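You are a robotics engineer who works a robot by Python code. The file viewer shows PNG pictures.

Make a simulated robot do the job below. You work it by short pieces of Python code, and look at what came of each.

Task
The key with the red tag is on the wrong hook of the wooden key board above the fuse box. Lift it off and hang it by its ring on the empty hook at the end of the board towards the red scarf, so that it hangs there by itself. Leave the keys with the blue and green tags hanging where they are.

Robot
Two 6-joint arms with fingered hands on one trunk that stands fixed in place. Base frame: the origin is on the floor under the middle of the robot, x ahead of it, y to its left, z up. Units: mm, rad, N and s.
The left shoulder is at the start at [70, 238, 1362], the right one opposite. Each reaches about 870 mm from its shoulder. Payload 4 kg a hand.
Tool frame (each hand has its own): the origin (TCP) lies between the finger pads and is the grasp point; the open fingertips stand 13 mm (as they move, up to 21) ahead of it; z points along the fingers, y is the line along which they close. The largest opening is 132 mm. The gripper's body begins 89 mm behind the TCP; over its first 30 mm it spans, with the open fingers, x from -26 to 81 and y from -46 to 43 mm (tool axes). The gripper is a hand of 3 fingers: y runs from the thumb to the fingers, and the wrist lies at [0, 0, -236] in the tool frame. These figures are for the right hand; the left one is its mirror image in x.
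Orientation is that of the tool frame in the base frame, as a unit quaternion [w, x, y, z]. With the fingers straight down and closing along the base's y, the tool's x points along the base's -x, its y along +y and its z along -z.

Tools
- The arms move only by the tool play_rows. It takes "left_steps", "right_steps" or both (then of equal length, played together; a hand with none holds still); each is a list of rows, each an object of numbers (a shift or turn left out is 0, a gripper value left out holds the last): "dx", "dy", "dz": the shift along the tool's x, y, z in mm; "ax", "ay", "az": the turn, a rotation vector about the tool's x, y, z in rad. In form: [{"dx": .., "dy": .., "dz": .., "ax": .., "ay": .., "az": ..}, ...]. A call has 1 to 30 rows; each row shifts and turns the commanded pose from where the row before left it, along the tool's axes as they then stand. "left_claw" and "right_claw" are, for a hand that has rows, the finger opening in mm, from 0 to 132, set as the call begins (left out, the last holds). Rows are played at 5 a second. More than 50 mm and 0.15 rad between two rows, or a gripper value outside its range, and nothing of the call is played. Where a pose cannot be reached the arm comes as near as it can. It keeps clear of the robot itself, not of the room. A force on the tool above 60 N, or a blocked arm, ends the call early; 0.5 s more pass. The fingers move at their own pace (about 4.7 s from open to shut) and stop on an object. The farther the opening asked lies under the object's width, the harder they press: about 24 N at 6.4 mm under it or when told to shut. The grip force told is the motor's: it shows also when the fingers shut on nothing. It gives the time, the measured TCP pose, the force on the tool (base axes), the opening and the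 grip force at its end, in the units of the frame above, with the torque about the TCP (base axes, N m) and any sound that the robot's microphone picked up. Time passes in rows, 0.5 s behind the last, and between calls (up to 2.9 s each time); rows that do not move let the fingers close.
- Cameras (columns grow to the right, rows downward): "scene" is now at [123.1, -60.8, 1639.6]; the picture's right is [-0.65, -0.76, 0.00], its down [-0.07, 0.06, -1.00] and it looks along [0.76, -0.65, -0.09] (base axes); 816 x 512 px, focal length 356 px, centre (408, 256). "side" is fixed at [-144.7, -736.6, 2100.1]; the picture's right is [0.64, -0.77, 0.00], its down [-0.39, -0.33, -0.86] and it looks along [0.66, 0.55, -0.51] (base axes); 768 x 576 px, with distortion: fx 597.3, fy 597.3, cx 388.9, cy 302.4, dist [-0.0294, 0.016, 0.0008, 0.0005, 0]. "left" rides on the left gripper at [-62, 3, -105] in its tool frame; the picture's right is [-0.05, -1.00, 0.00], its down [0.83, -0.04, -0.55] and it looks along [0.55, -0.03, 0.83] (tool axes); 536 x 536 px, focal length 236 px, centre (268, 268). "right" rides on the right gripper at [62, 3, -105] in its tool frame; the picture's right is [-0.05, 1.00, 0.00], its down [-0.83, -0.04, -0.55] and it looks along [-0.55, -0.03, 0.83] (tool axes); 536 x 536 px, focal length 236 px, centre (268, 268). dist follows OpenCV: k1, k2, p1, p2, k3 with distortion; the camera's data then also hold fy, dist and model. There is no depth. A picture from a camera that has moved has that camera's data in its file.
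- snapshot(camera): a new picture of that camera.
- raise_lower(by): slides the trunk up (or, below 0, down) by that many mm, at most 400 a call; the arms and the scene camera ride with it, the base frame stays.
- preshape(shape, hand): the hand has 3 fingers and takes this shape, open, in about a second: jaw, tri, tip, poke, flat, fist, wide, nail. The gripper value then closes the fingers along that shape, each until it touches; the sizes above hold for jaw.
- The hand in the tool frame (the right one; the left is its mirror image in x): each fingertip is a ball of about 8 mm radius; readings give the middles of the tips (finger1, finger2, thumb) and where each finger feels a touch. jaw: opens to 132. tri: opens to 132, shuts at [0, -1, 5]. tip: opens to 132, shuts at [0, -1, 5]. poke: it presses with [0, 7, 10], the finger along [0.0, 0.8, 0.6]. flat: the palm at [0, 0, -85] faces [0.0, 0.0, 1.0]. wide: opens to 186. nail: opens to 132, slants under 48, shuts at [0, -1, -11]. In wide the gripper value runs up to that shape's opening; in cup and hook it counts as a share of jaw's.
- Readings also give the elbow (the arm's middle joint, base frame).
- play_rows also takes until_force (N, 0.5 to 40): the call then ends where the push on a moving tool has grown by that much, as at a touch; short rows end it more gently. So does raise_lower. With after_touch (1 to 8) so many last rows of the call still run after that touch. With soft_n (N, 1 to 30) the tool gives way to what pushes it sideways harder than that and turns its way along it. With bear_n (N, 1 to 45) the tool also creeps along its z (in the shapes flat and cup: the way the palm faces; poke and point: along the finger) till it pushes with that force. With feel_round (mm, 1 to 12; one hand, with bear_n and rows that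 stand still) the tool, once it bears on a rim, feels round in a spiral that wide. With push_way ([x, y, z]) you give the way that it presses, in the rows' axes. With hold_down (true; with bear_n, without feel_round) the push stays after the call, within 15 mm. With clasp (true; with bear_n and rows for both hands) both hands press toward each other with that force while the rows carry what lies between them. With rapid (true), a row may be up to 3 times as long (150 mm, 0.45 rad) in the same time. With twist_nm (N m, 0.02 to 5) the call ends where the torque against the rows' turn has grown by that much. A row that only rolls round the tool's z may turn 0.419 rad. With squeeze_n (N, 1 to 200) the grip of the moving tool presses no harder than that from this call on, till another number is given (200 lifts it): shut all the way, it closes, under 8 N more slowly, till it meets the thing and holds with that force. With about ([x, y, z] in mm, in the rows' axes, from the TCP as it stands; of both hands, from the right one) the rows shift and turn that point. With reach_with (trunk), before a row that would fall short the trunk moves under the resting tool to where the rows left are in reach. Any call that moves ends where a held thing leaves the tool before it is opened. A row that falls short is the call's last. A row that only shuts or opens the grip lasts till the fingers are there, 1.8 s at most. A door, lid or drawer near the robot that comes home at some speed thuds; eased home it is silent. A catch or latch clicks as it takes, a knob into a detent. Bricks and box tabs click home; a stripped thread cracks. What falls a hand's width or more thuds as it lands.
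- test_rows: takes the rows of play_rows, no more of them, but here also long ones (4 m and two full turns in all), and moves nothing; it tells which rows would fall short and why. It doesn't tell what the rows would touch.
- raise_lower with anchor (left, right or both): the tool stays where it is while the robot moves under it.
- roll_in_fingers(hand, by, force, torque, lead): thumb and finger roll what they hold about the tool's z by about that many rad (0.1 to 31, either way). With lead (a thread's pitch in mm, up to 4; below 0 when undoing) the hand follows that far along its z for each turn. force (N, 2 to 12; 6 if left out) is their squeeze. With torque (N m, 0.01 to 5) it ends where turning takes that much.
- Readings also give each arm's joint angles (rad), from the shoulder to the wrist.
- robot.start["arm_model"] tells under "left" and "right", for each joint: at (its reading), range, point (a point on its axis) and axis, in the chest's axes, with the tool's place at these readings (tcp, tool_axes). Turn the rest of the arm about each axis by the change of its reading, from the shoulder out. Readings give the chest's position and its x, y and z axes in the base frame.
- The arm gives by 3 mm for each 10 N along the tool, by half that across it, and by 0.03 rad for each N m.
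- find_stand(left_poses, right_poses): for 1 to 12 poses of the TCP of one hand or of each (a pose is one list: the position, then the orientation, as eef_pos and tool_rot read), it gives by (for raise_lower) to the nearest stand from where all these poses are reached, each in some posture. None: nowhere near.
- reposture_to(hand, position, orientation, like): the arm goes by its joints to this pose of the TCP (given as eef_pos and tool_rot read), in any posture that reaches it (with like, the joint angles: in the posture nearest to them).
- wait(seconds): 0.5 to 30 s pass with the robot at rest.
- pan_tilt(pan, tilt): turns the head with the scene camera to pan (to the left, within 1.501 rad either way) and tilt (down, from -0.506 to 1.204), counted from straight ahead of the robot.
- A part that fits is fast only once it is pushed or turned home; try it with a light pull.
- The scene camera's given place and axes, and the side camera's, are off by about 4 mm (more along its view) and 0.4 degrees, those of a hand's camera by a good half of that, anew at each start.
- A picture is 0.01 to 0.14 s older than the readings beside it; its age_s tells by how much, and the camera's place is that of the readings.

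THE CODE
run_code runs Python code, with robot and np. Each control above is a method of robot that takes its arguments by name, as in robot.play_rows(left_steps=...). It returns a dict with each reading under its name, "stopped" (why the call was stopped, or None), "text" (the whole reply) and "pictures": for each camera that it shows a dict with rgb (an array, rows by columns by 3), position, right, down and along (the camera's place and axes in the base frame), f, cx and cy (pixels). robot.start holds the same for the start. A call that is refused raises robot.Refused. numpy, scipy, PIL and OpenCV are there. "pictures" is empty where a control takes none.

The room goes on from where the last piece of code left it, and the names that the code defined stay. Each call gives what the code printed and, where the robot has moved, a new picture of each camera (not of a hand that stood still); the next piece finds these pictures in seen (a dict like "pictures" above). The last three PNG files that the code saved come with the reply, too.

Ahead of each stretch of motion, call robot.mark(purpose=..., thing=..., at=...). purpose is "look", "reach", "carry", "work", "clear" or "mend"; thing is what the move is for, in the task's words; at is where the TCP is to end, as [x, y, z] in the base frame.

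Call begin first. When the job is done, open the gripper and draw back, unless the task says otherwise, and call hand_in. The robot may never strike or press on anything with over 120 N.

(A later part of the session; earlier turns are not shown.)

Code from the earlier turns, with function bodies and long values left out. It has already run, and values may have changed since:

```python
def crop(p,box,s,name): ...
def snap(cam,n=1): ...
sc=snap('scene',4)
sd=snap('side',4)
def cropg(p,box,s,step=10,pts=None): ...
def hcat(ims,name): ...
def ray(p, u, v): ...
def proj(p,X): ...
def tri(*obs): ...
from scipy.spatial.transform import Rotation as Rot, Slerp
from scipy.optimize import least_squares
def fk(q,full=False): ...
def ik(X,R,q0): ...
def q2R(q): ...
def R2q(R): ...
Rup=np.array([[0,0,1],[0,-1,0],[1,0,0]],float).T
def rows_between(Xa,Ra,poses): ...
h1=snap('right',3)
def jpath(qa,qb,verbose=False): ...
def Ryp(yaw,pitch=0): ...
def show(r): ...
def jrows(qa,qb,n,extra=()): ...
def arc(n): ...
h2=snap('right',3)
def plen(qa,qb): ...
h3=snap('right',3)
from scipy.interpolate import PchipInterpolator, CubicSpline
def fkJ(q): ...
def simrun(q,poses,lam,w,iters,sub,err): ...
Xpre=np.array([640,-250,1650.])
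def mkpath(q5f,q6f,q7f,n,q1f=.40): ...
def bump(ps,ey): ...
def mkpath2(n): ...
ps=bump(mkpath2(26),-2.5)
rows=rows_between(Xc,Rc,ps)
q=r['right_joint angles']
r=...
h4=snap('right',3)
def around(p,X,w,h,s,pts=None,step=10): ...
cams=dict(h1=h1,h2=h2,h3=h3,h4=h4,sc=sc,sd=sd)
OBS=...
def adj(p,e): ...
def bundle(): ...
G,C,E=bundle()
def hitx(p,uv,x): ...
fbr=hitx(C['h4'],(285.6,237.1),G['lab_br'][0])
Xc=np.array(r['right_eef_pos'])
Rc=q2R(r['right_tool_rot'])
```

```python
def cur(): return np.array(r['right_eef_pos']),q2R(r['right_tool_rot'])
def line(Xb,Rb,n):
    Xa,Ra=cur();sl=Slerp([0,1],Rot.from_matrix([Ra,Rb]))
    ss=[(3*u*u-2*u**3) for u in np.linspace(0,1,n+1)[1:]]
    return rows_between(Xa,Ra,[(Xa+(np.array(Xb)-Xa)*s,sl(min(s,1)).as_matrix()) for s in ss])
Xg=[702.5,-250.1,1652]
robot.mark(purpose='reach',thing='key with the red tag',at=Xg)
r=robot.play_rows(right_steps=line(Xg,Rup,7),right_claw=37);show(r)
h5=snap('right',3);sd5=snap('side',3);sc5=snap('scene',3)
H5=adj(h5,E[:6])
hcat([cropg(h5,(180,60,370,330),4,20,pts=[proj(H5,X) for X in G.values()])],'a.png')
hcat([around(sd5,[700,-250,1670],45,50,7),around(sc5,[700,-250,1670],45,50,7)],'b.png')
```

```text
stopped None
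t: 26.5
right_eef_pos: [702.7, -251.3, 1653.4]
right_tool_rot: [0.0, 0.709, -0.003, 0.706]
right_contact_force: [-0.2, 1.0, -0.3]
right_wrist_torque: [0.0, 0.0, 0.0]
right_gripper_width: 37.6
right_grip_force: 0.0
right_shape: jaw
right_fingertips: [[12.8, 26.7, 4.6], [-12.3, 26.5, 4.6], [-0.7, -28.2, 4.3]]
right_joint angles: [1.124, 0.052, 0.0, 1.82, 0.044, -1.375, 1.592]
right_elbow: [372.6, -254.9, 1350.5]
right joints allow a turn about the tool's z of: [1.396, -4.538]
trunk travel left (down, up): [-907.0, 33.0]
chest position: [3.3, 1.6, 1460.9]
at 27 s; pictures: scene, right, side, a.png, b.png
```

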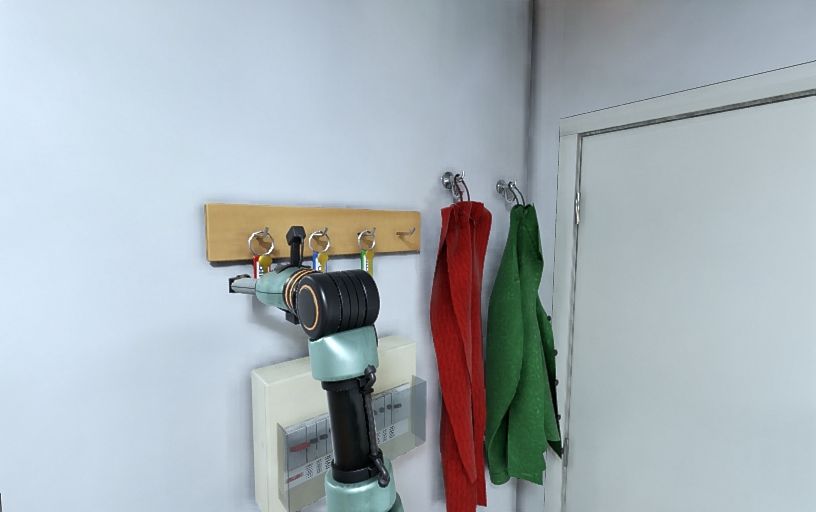

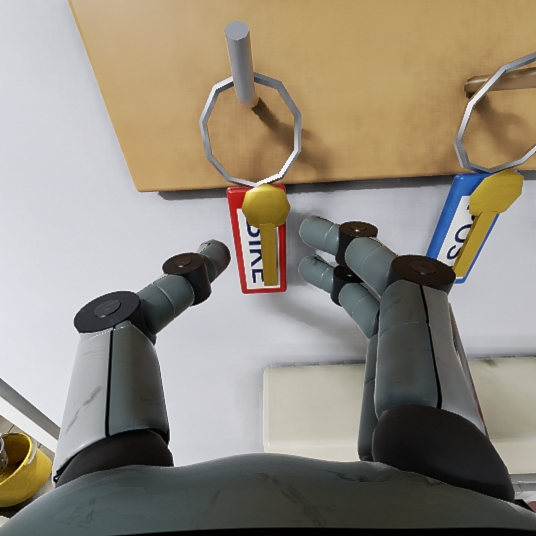

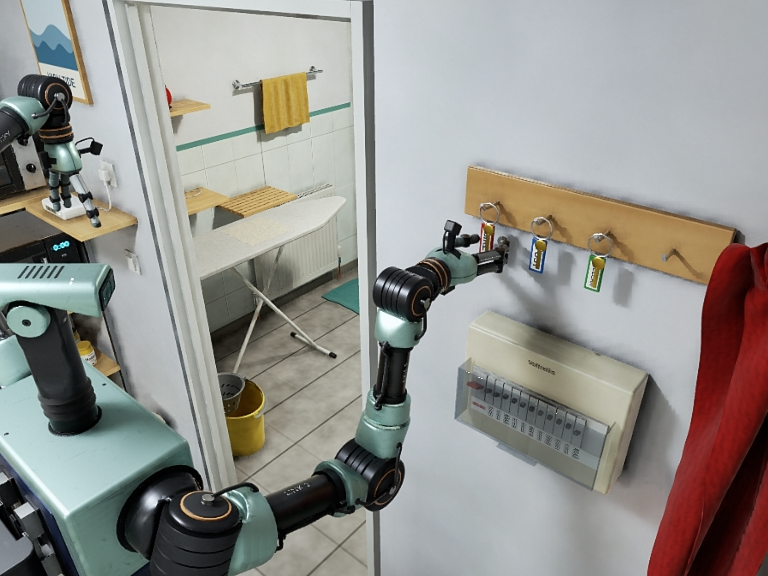

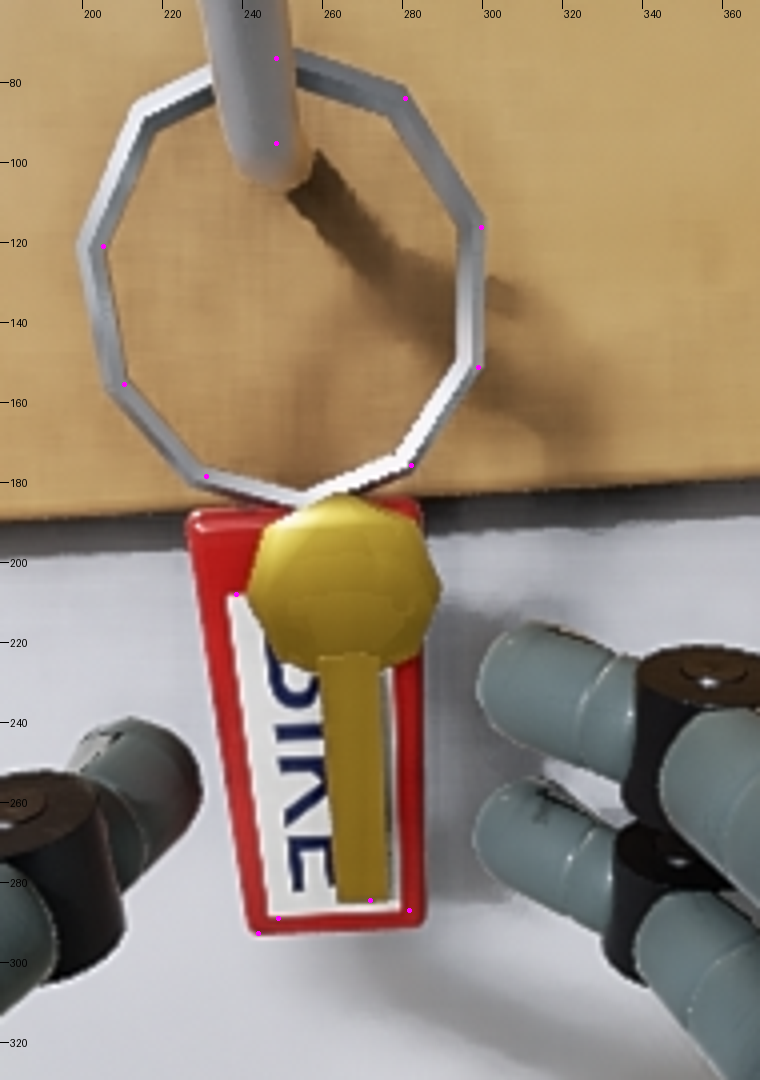

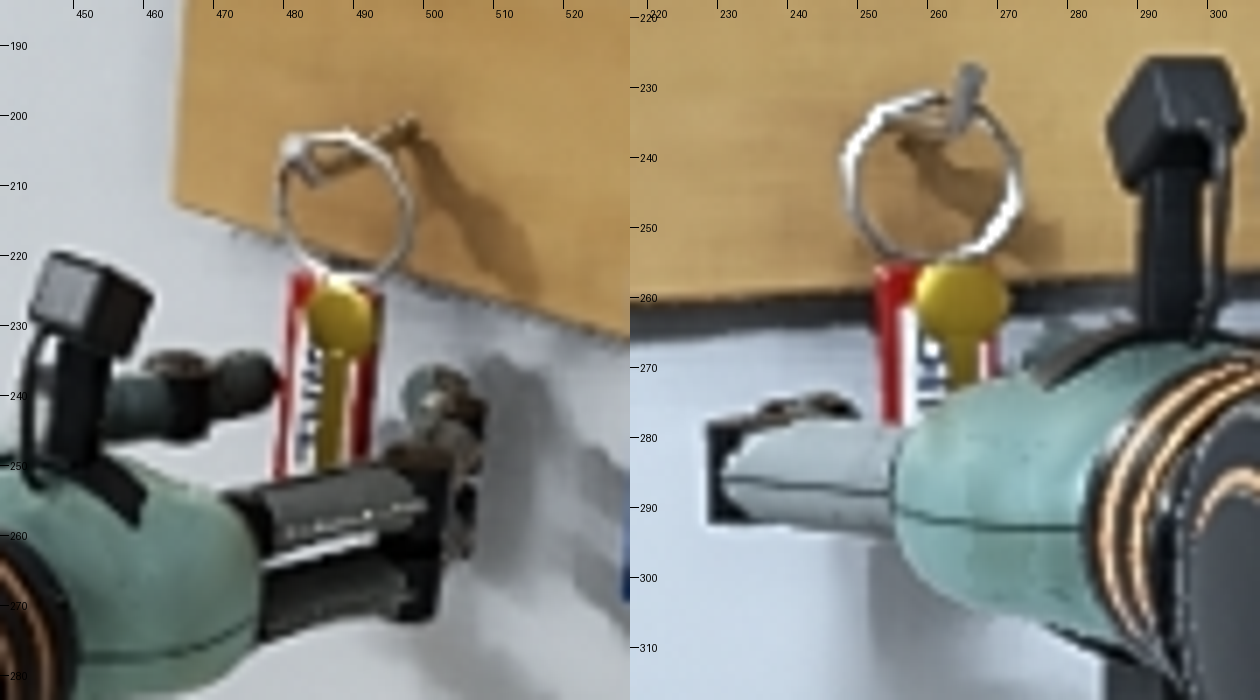

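```python
Xc,Rc=cur()
for t in r['right_fingertips']:
    X=Xc+Rc@t;print(X,proj(C['sd'],X),proj(C['sd'],X+[3,0,0]))
cams['h5']=h5
def px(X,Y): return (180+X/4-.5,60+Y/4-.5)
for k,xy in dict(lab_bl=(270,916),lab_br=(400,911),lab_tl=(226,596),tag_fbl=(249,936),blade=(363,902),r1=(398,100),r2=(473,222),r3=(470,364),r4=(403,461),r6=(197,476),r7=(116,385),r8=(91,247)).items(): OBS[k]['h5']=px(*xy)
OBS['tip']['h5']=(236,30.5)
G,C,E=bundle()
```

```text
[ 707.241 -278.073 1666.067] [500.753 239.145] [501.64  238.591]
[ 707.135 -277.767 1640.969] [499.245 252.136] [500.125 251.564]
[ 707.117 -223.116 1652.801] [473.463 237.715] [474.371 237.182]
rms 0.5583787989220022 hand [ 0.308 -1.37   0.183  0.002  0.001  0.001] sc [ 1.005  1.095  0.543 -0.001 -0.003 -0.005] sd [-0.304 -0.527 -1.249  0.    -0.     0.002]
lab_bl [ 704.  -239.7 1632.6] [1.2 1.2 1.4] [ 703.4 -239.  1630.7]
lab_br [ 704.4 -258.2 1632.2] [1.1 1.2 1.4] [ 704.1 -257.6 1630.4]
lab_tl [ 704.4 -239.8 1679. ] [1.2 1.2 1.3] [ 704.3 -239.1 1677.4]
tag_fbl [ 705.4 -236.4 1628.3] [1.2 1.2 1.4] [ 705.5 -235.6 1626.4]
blade [ 702. -253. 1636.] [1.1 1.2 1.4] [ 699.6 -253.1 1635.9]
tip [ 679.9 -249.3 1731.7] [1.1 1.1 1.3] [ 678.8 -249.1 1730.8]
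bend [ 691.3 -249.3 1719.7] [1.8 1.3 1.4] [ 688.9 -249.8 1717.9]
r_top [ 707.1 -249.1 1726.3] [1.9 1.3 1.4] [ 705.  -249.3 1724.5]
r1 [ 705.7 -260.5 1722.5] [1.2 1.1 1.3] [ 706.2 -259.6 1721.4]
r2 [ 706.7 -267.3 1712.8] [1.2 1.1 1.3] [ 706.7 -266.5 1711.4]
r3 [ 706.7 -267.2 1700.7] [1.2 1.1 1.3] [ 706.7 -266.4 1699.2]
r4 [ 706.2 -260.1 1691.7] [1.2 1.1 1.3] [ 706.1 -259.3 1690.2]
r6 [ 706.1 -238.  1691.7] [1.3 1.2 1.3] [ 706.2 -237.  1690.2]
r7 [ 706.1 -231.1 1701.1] [1.3 1.2 1.3] [ 706.1 -230.  1699.7]
r8 [ 706.4 -231.1 1713.1] [1.4 1.2 1.3] [ 706.8 -230.  1711.9]
btip [ 680.7 -349.9 1731.2] [1.  1.1 1.3] [ 680.2 -349.9 1730.3]
gtip [ 681.  -450.6 1731.1] [1.4 1.2 1.4] [ 680.1 -450.5 1730.5]
ebend [ 694.1 -549.2 1718.6] [1.6 1.4 1.5] [ 692.1 -549.3 1718.5]
ebase [ 736.7 -549.8 1719. ] [1.7 1.4 1.6] [ 734.8 -549.6 1719.1]
etip [ 681.6 -549.5 1731. ] [1.9 1.4 1.7] [ 678.7 -549.8 1732.1]
at 27 s; pictures: none, as the robot has not moved
```

```python
Xg=[702.7,-249.8,1652.4]
robot.mark(purpose='reach',thing='key with the red tag',at=Xg)
r=robot.play_rows(right_steps=line(Xg,Rc,1)+[{'dx':0}]*5,right_claw=0,squeeze_n=7.5);show(r)
h6=snap('right',3);sd6=snap('side',3)
hcat([cropg(h6,(180,15,370,330),3,20),around(sd6,[700,-250,1670],40,50,8)],'a.png')
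```

```text
stopped None
t: 28.0
right_eef_pos: [702.7, -249.7, 1651.4]
right_tool_rot: [-0.003, 0.709, -0.001, 0.705]
right_contact_force: [0.3, -0.8, 0.7]
right_mean force: [-0.33, 0.07, -0.42]
right_wrist_torque: [-0.01, -0.01, -0.02]
right_gripper_width: 25.0
right_grip_force: 7.4
right_shape: jaw
right_fingertips: [[12.3, 18.2, 4.7], [-11.9, 18.5, 4.8], [0.0, -20.9, 2.8]]
right_touch: [[12.2, 12.0, 4.2], [-11.0, 10.6, 3.2], [-0.4, -13.9, 2.7]]
right_joint angles: [1.121, 0.052, 0.0, 1.822, 0.052, -1.375, 1.588]
right_elbow: [370.6, -254.9, 1348.3]
right joints allow a turn about the tool's z of: [1.396, -4.538]
trunk travel left (down, up): [-907.0, 33.0]
chest position: [3.2, 1.7, 1460.9]
at 28 s; pictures: scene, right, side, a.png
```

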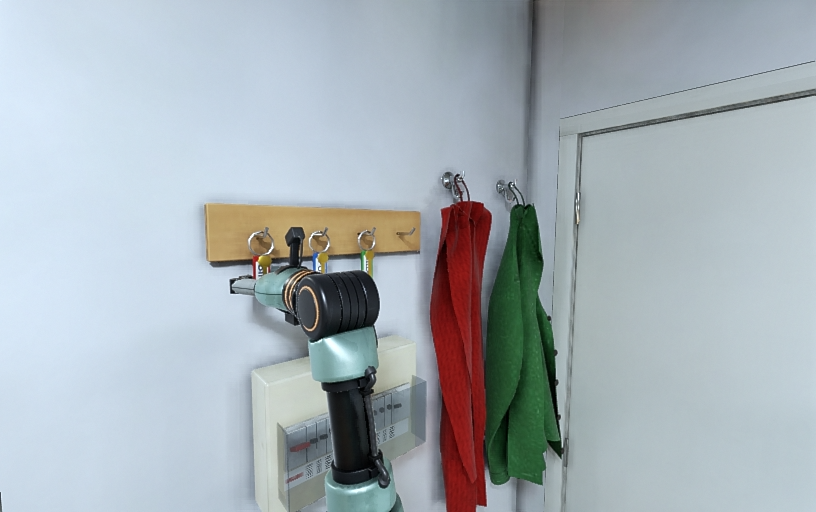

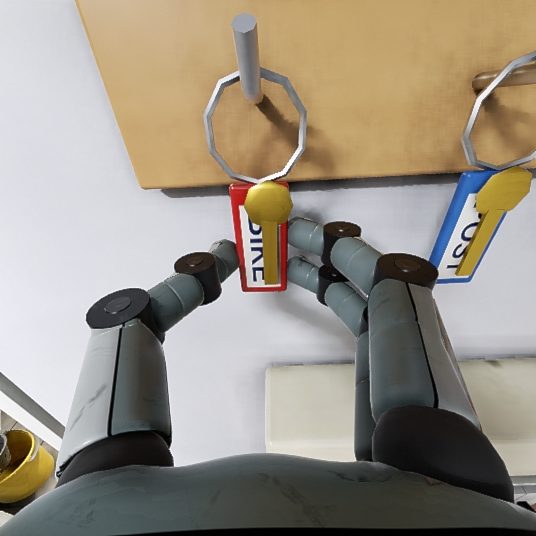

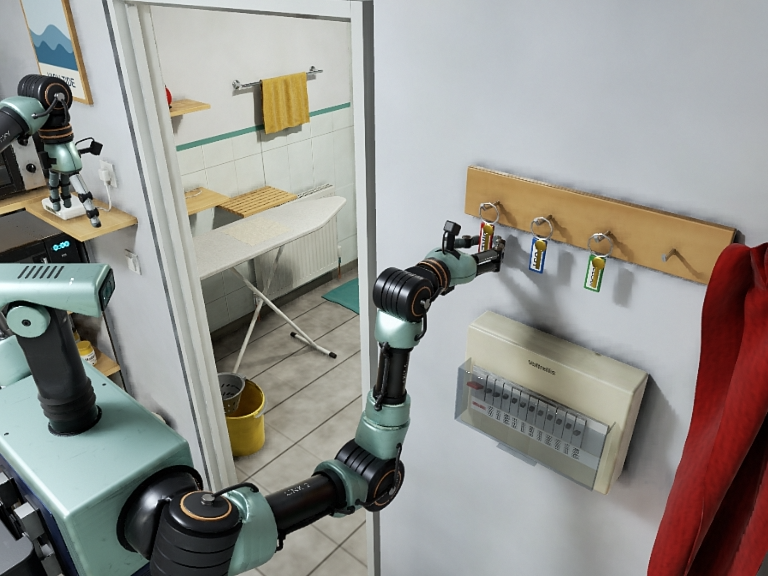

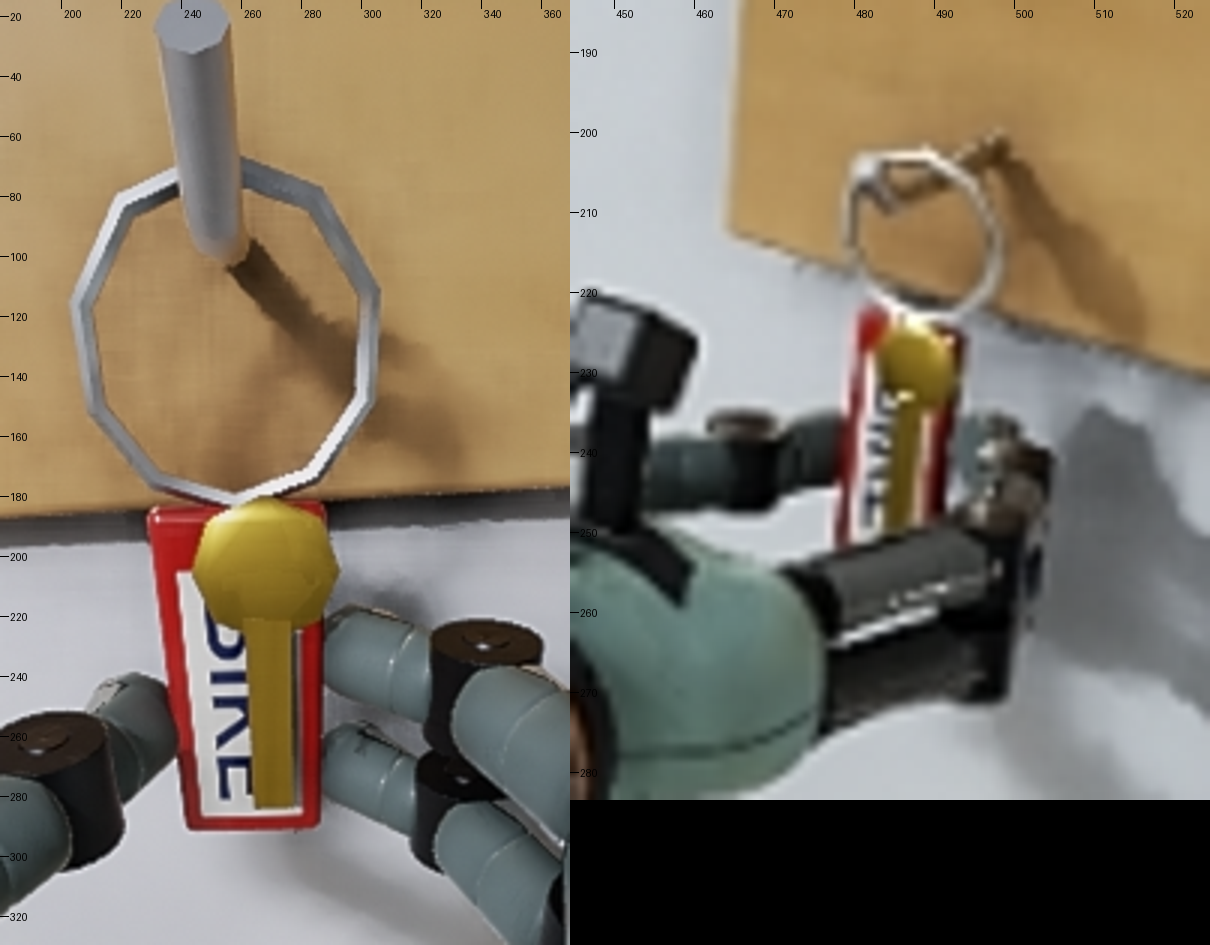

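```python
def path(wps,ts,n,Rb=None):
    Xa,Ra=cur();Rb=Ra if Rb is None else Rb
    sp=PchipInterpolator([0]+list(ts),np.array([Xa]+[np.array(w,float) for w in wps]));sl=Slerp([0,1],Rot.from_matrix([Ra,Rb]))
    ps=[(sp(s*ts[-1]),sl(s).as_matrix()) for s in np.linspace(0,1,n+1)[1:]]
    return rows_between(Xa,Ra,ps),ps
Xe=[697,-249.7,1665]
robot.mark(purpose='carry',thing='key with the red tag',at=Xe)
rows,_=path([[702.5,-249.7,1656],Xe],[1.5,4],4)
r=robot.play_rows(right_steps=rows);show(r)
h7=snap('right',3);sd7=snap('side',3)
hcat([cropg(h7,(180,15,370,330),3,20),around(sd7,[700,-250,1680],40,50,8)],'a.png')
```

```text
stopped None
t: 29.2
right_eef_pos: [696.0, -251.6, 1664.6]
right_tool_rot: [-0.002, 0.709, -0.001, 0.705]
right_contact_force: [0.0, 0.2, -0.1]
right_wrist_torque: [-0.01, 0.0, 0.0]
right_gripper_width: 25.0
right_grip_force: 7.7
right_shape: jaw
right_fingertips: [[12.3, 18.2, 4.7], [-11.9, 18.5, 4.8], [0.0, -20.9, 2.8]]
right_touch: [[11.5, 12.0, 4.3], [-10.9, 10.7, 4.3], [0.1, -14.1, 3.5]]
right_joint angles: [1.154, 0.056, 0.0, 1.824, 0.056, -1.41, 1.59]
right_elbow: [373.9, -254.5, 1361.2]
right joints allow a turn about the tool's z of: [1.396, -4.538]
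trunk travel left (down, up): [-907.0, 33.0]
chest position: [3.1, 1.8, 1460.9]
at 29 s; pictures: scene, right, side, a.png
```

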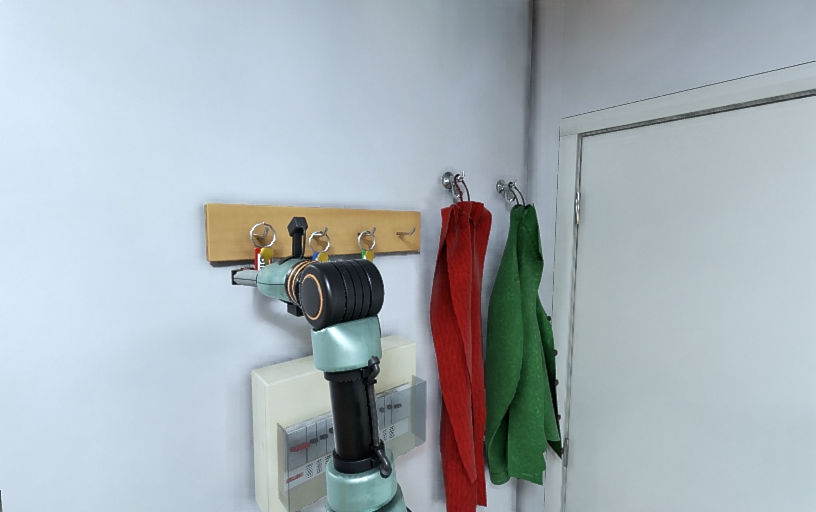

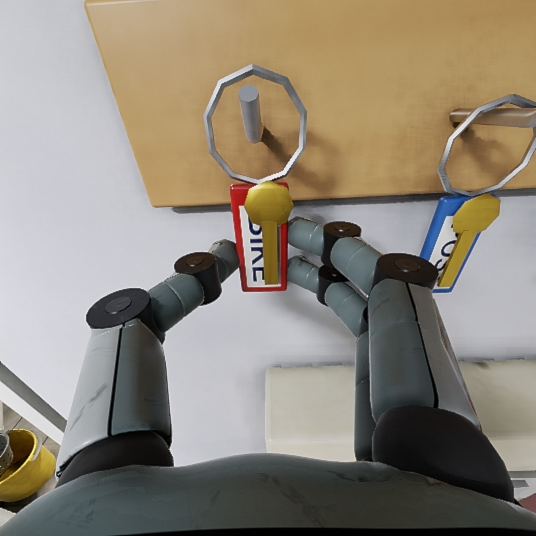

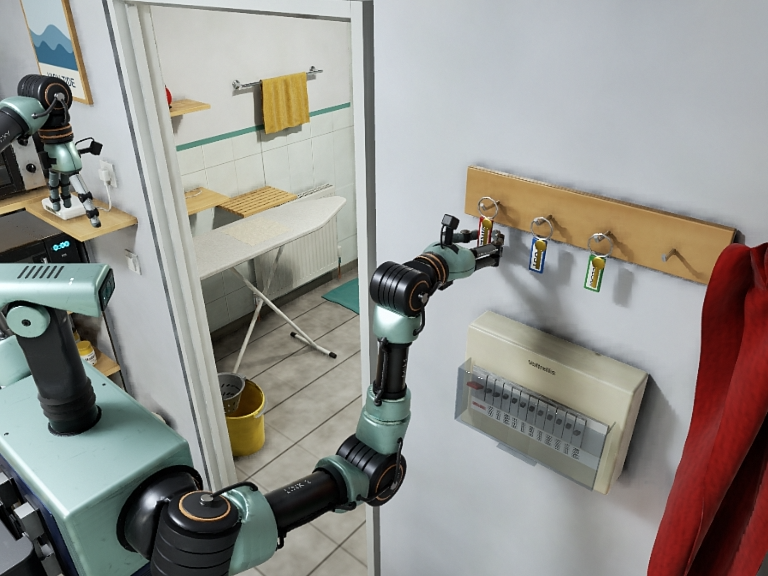

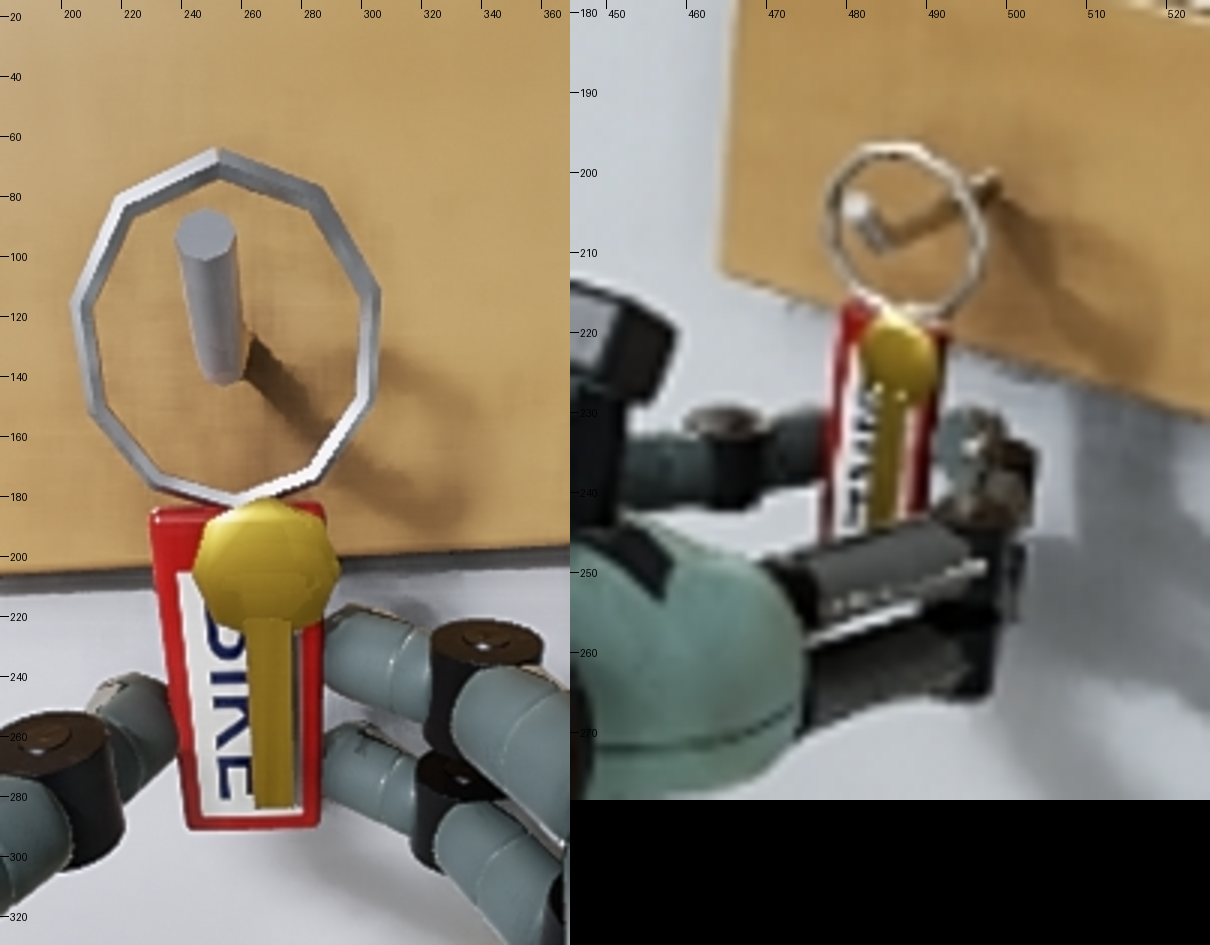

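```python
Xe=[655,-550,1675.5]
rows,ps=path([[687,-251,1668],[676,-250.5,1674],[660,-251,1677],[645,-275,1677],[642,-400,1677],[645,-528,1676],Xe],[2,3.5,5.5,8,13,18,22],22)
t=robot.test_rows(right_steps=rows)['text'];print(t)
if t.startswith('every'):
    robot.mark(purpose='carry',thing='key with the red tag',at=Xe)
    r=robot.play_rows(right_steps=rows);show(r)
    h8=snap('right',3);sd8=snap('side',3);sc8=snap('scene',3)
    H8=adj(h8,E[:6])
    hcat([cropg(h8,(180,40,340,310),4,20,pts=[proj(H8,G[k]) for k in ('etip','ebend','ebase')]),around(sc8,[680,-550,1700],35,45,8)],'a.png')
```

```text
every row is in reach
right fingertips at the last pose, as now bent (base frame): [[660.0, -567.0, 1688.0], [660.0, -567.0, 1664.0], [658.0, -528.0, 1676.0]]
stopped None
t: 34.5
right_eef_pos: [655.6, -548.4, 1676.3]
right_tool_rot: [0.0, 0.708, -0.002, 0.706]
right_contact_force: [0.3, 0.3, 0.6]
right_wrist_torque: [0.0, 0.0, -0.01]
right_gripper_width: 24.9
right_grip_force: 7.1
right_shape: jaw
right_fingertips: [[12.3, 18.2, 4.7], [-11.9, 18.5, 4.8], [0.0, -20.9, 2.8]]
right_touch: [[11.9, 11.3, 3.6], [-10.4, 10.7, 4.7], [0.2, -13.9, 3.1]]
right_joint angles: [1.136, 0.948, 0.0, 1.468, 0.988, -1.079, 1.48]
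right_elbow: [252.2, -496.7, 1411.5]
right joints allow a turn about the tool's z of: [1.396, -4.363]
trunk travel left (down, up): [-907.0, 33.0]
chest position: [3.1, -1.1, 1462.1]
at 35 s; pictures: scene, right, side, a.png
```

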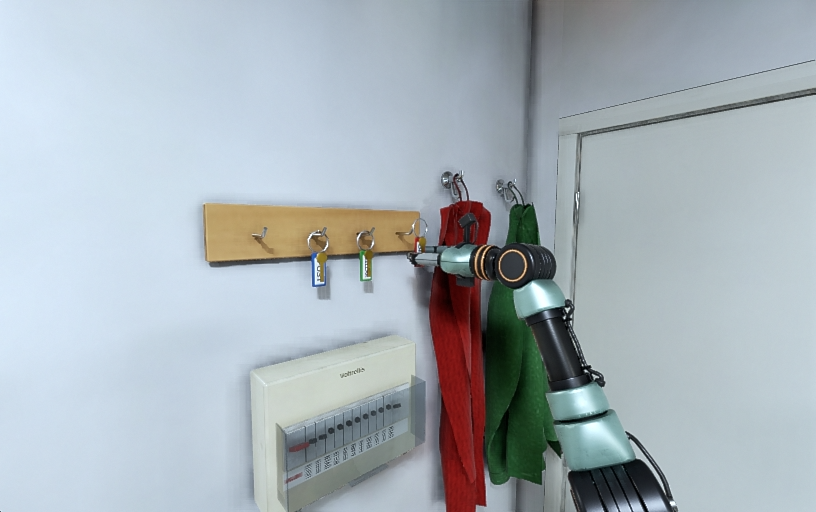

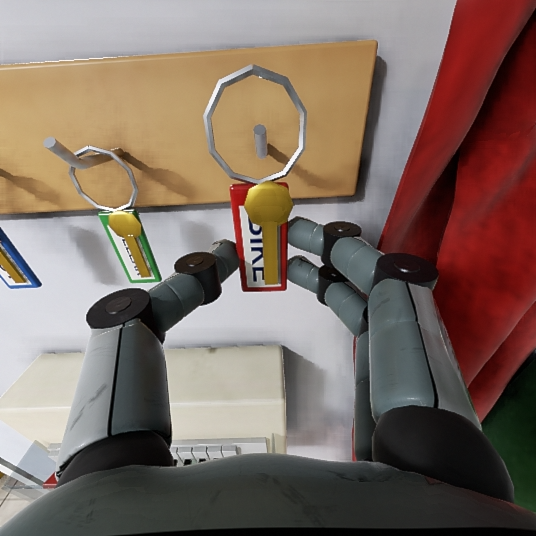

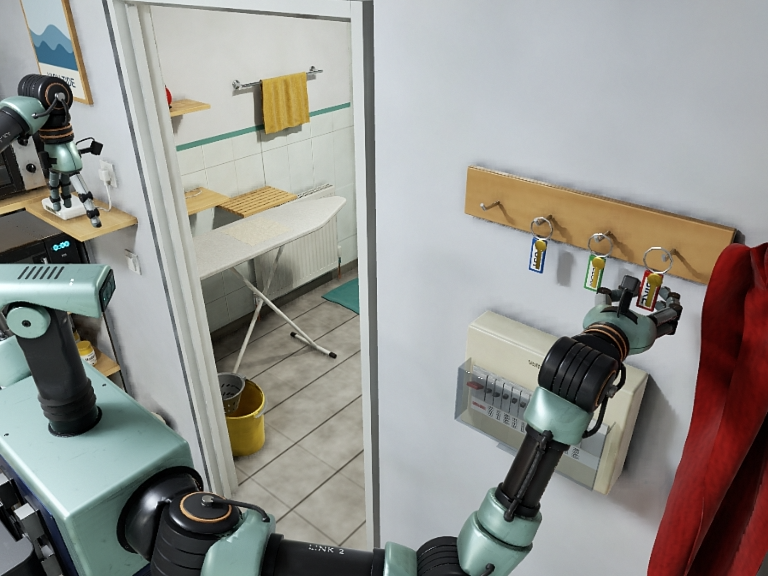

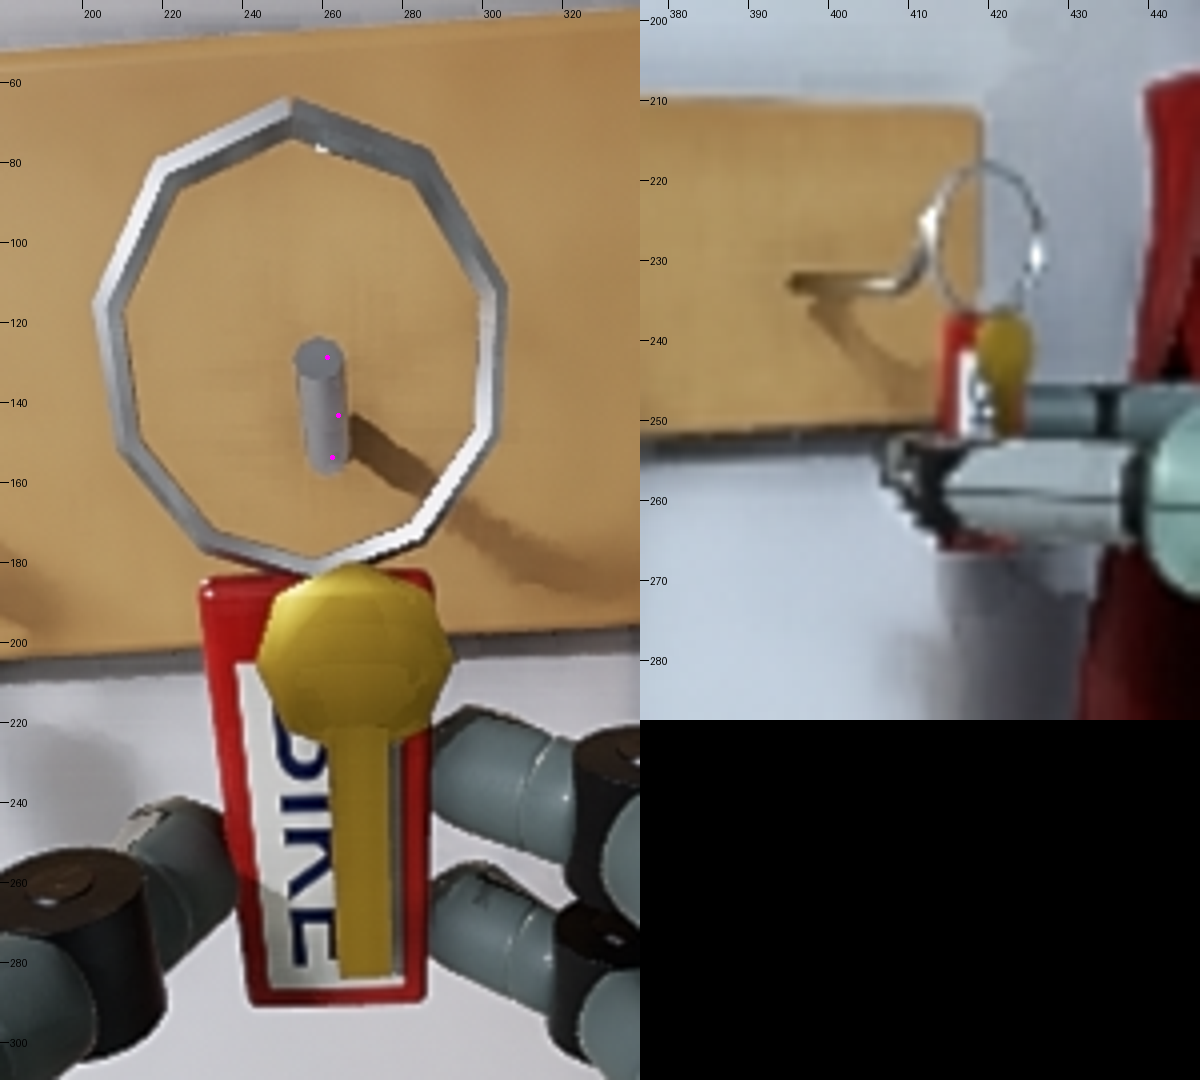

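```python
Xe=[705,-549.3,1654]
rows,ps=path([[676,-549.2,1674],[688,-549.3,1666.5],[701,-549.3,1661.5],Xe],[3.5,6,8.5,11],11)
robot.mark(purpose='carry',thing='key with the red tag',at=Xe)
r=robot.play_rows(right_steps=rows);show(r)
h9=snap('right',3);sd9=snap('side',3);sc9=snap('scene',3)
hcat([cropg(h9,(180,5,340,310),3,20),cropg(h6,(180,5,340,310),3,20),around(sc9,[700,-550,1700],30,45,8)],'a.png')
```

```text
stopped None
t: 37.0
right_eef_pos: [703.3, -550.8, 1652.5]
right_tool_rot: [0.0, 0.708, -0.001, 0.706]
right_contact_force: [-0.7, -0.5, 0.7]
right_wrist_torque: [0.01, 0.03, -0.04]
right_gripper_width: 24.9
right_grip_force: 7.1
right_shape: jaw
right_fingertips: [[12.3, 18.2, 4.7], [-11.9, 18.5, 4.8], [0.0, -20.9, 2.8]]
right_touch: [[11.9, 12.0, 3.7], [-11.0, 12.2, 3.4], [-0.2, -13.6, 3.0]]
right_joint angles: [1.176, 0.82, 0.0, 1.328, 0.913, -1.019, 1.367]
right_elbow: [280.2, -472.1, 1402.4]
right joints allow a turn about the tool's z of: [1.571, -4.363]
trunk travel left (down, up): [-907.0, 33.0]
chest position: [3.5, -0.9, 1462.0]
at 37 s; pictures: scene, right, side, a.png
```

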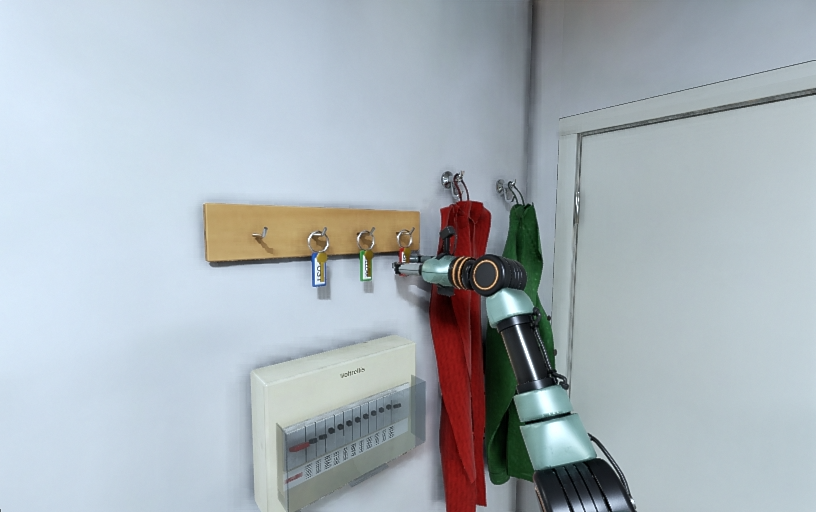

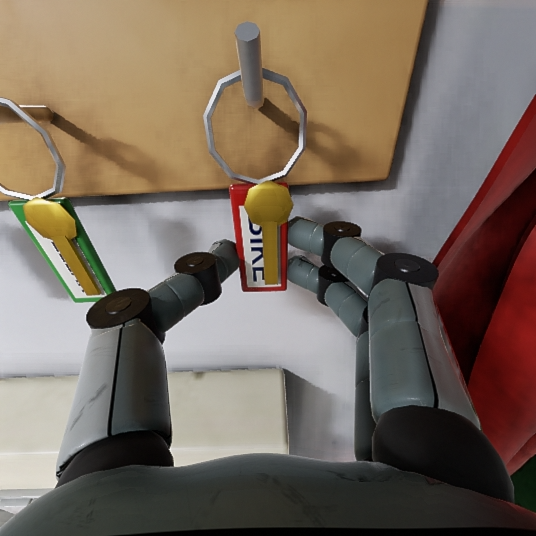

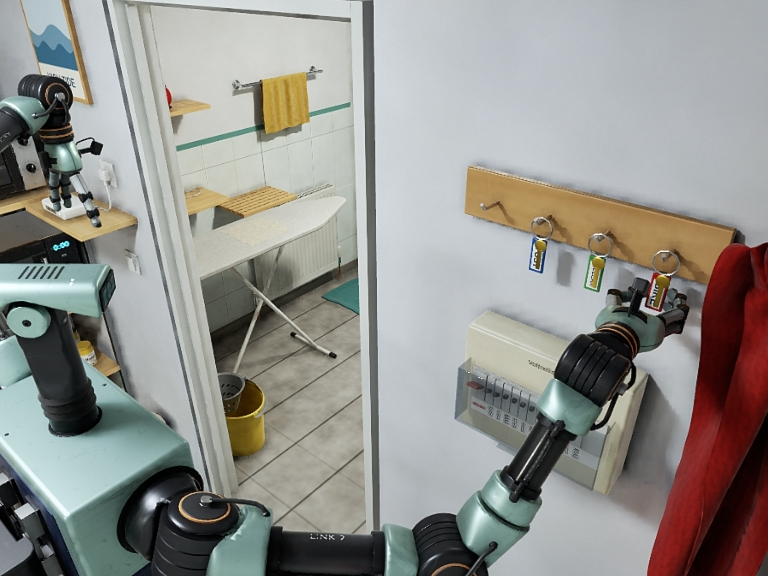

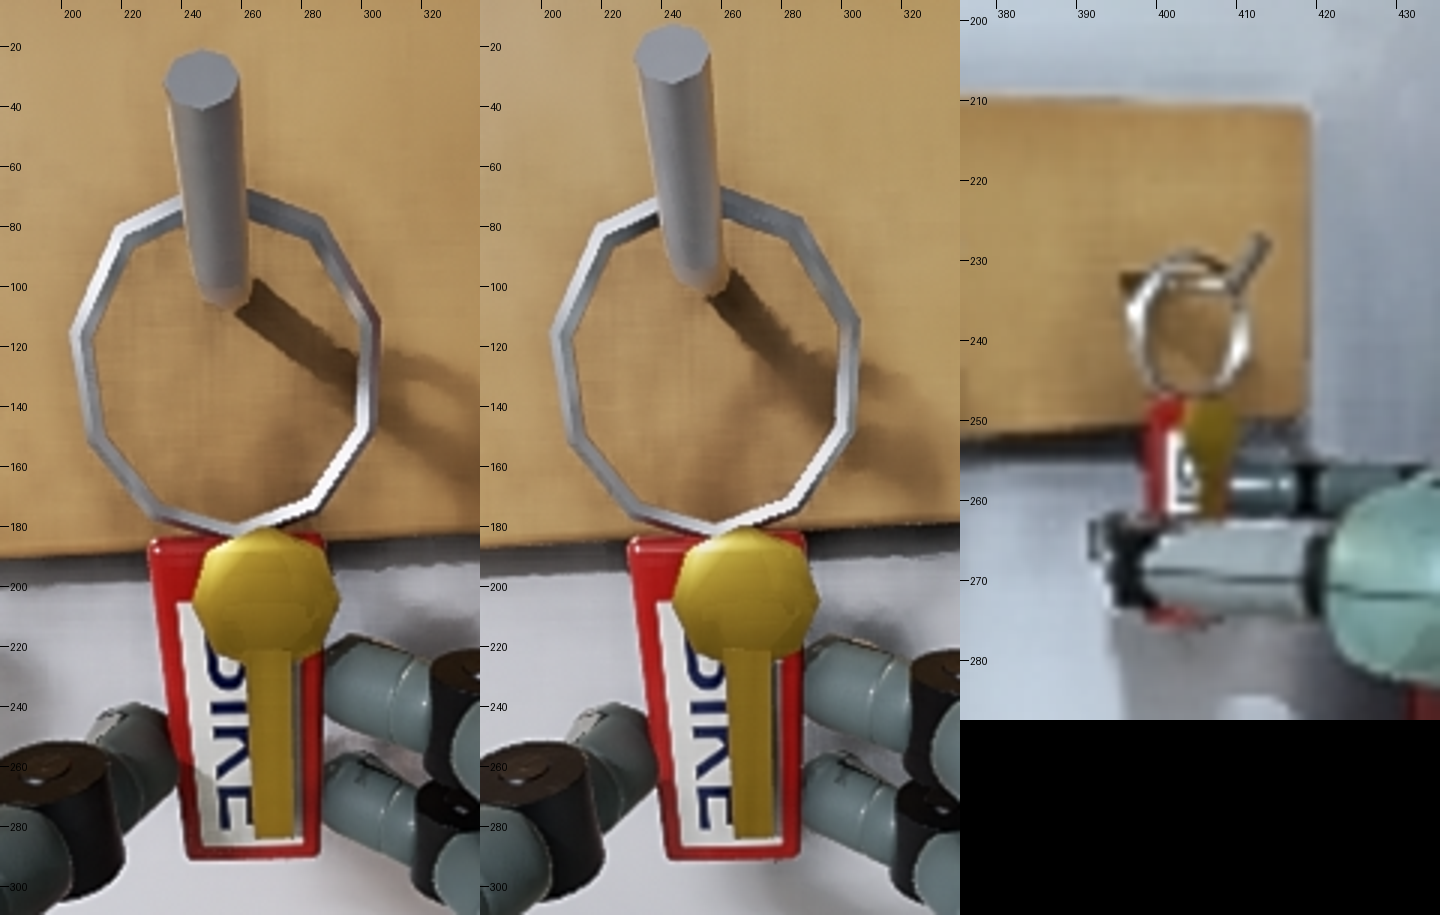

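```python
Xc,Rc=cur();Xe=[570,-490,1640]
rows,ps=path([Xc+[0,0,-1.3],Xc+[0,0,-1.3],Xc+[-40,0,-2],Xe],[1,5,9,15],15)
t=robot.test_rows(right_steps=rows)['text'];print(t)
if t.startswith('every'):
    robot.mark(purpose='clear',thing='key with the red tag',at=Xe)
    r=robot.play_rows(right_steps=rows[:4],right_claw=44);show(r)
    if r['right_gripper_width']>38 and r['stopped'] is None:
        r=robot.play_rows(right_steps=rows[5:]);show(r)
hA=snap('right',2);sdA=snap('side',3);scA=snap('scene',3)
hcat([around(scA,[700,-550,1690],35,45,8),around(sdA,[700,-550,1690],45,55,7)],'a.png')
```

```text
right hand would fall short: row 14, 15 (row 14: the arm can't take that pose from this posture; short by 9.0 mm and 0.0 rad; the last pose is in reach with the trunk moved by -50.0 mm; with reach_with the robot looks for a place from which the rows are in reach)
right fingertips at the last pose, as now bent (base frame): [[576.0, -507.0, 1653.0], [576.0, -507.0, 1629.0], [574.0, -468.0, 1641.0]]
at 37 s; pictures: scene, side, a.png
```

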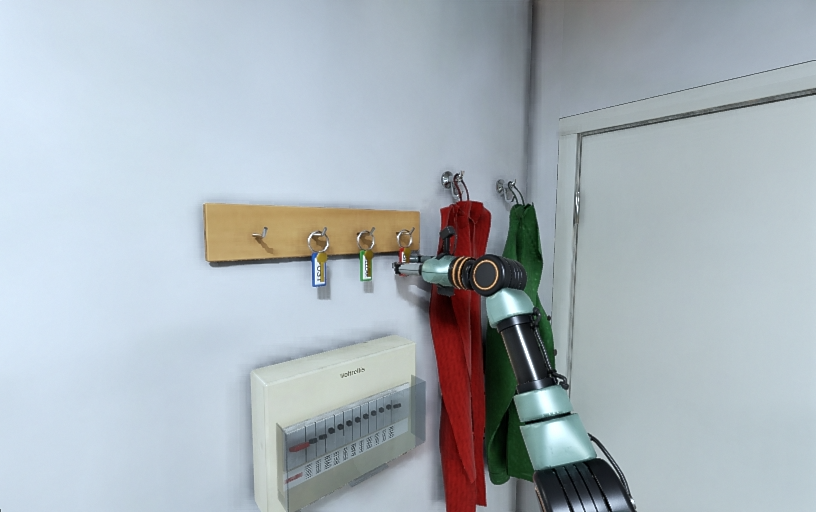

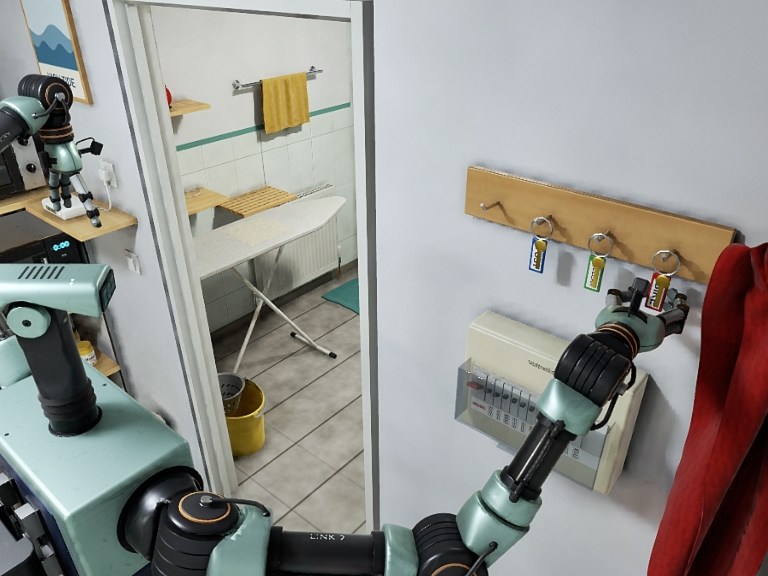

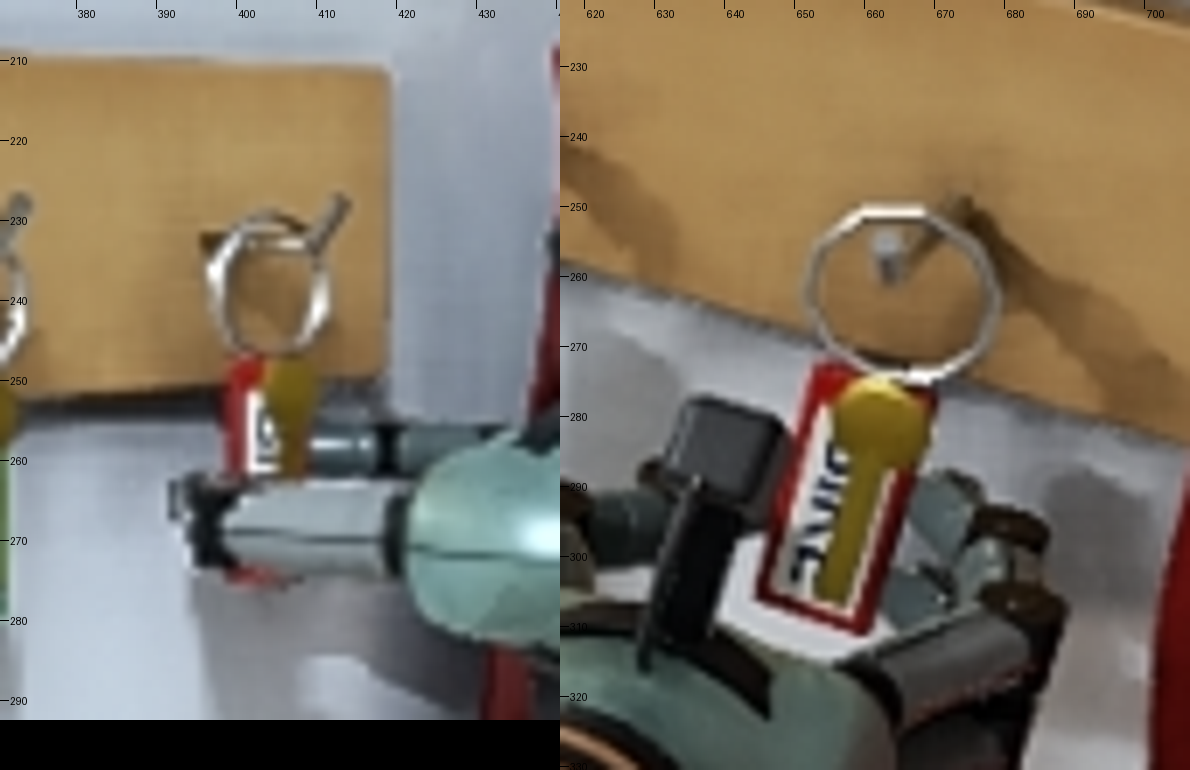

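```python
for Xe in ([585,-480,1665],[590,-460,1660],[605,-490,1660],[615,-500,1655]):
    rows,ps=path([Xc+[0,0,-1.3],Xc+[0,0,-1.3],Xc+[-45,0,-1.3],Xe],[1,5,9,15],15)
    t=robot.test_rows(right_steps=rows)['text'];print(Xe,t)
    if t.startswith('every'):break
if t.startswith('every'):
    robot.mark(purpose='clear',thing='key with the red tag',at=Xe)
    r=robot.play_rows(right_steps=rows[:4],right_claw=44);show(r)
    if r['right_gripper_width']>38 and r['stopped'] is None:
        r=robot.play_rows(right_steps=rows[5:]);show(r)
hA=snap('right',2);sdA=snap('side',3);scA=snap('scene',3)
hcat([around(scA,[700,-550,1690],35,45,8),around(sdA,[700,-550,1690],45,55,7)],'a.png')
```

```text
[585, -480, 1665] every row is in reach
right fingertips at the last pose, as now bent (base frame): [[591.0, -497.0, 1678.0], [591.0, -497.0, 1654.0], [589.0, -458.0, 1666.0]]
stopped None
t: 38.3
right_eef_pos: [703.7, -549.1, 1650.9]
right_tool_rot: [0.0, 0.708, -0.001, 0.706]
right_contact_force: [0.1, -0.9, -0.7]
right_mean force: [0.09, 0.01, -0.31]
right_wrist_torque: [-0.01, -0.01, 0.0]
right_gripper_width: 44.5
right_grip_force: 0.1
right_shape: jaw
right_fingertips: [[12.4, 28.6, 4.5], [-13.1, 28.6, 5.2], [0.2, -30.8, 4.3]]
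right_joint angles: [1.171, 0.822, 0.0, 1.332, 0.913, -1.018, 1.368]
right_elbow: [282.6, -474.3, 1404.3]
right joints allow a turn about the tool's z of: [1.571, -4.363]
trunk travel left (down, up): [-907.0, 33.0]
chest position: [3.4, -0.9, 1462.1]
stopped None
t: 40.9
right_eef_pos: [584.6, -478.5, 1665.8]
right_tool_rot: [0.0, 0.708, -0.001, 0.706]
right_contact_force: [0.4, 0.3, 0.4]
right_wrist_torque: [0.0, -0.01, 0.01]
right_gripper_width: 44.5
right_grip_force: 0.1
right_shape: jaw
right_fingertips: [[12.3, 30.2, 5.0], [-12.2, 29.4, 5.2], [0.2, -30.8, 4.3]]
right_joint angles: [0.812, 1.325, 0.0, 1.899, 1.063, -0.937, 1.974]
right_elbow: [149.7, -551.6, 1430.7]
right joints allow a turn about the tool's z of: [1.047, -4.887]
trunk travel left (down, up): [-907.0, 33.0]
chest position: [1.4, -0.5, 1462.0]
at 41 s; pictures: scene, right, side, a.png
```

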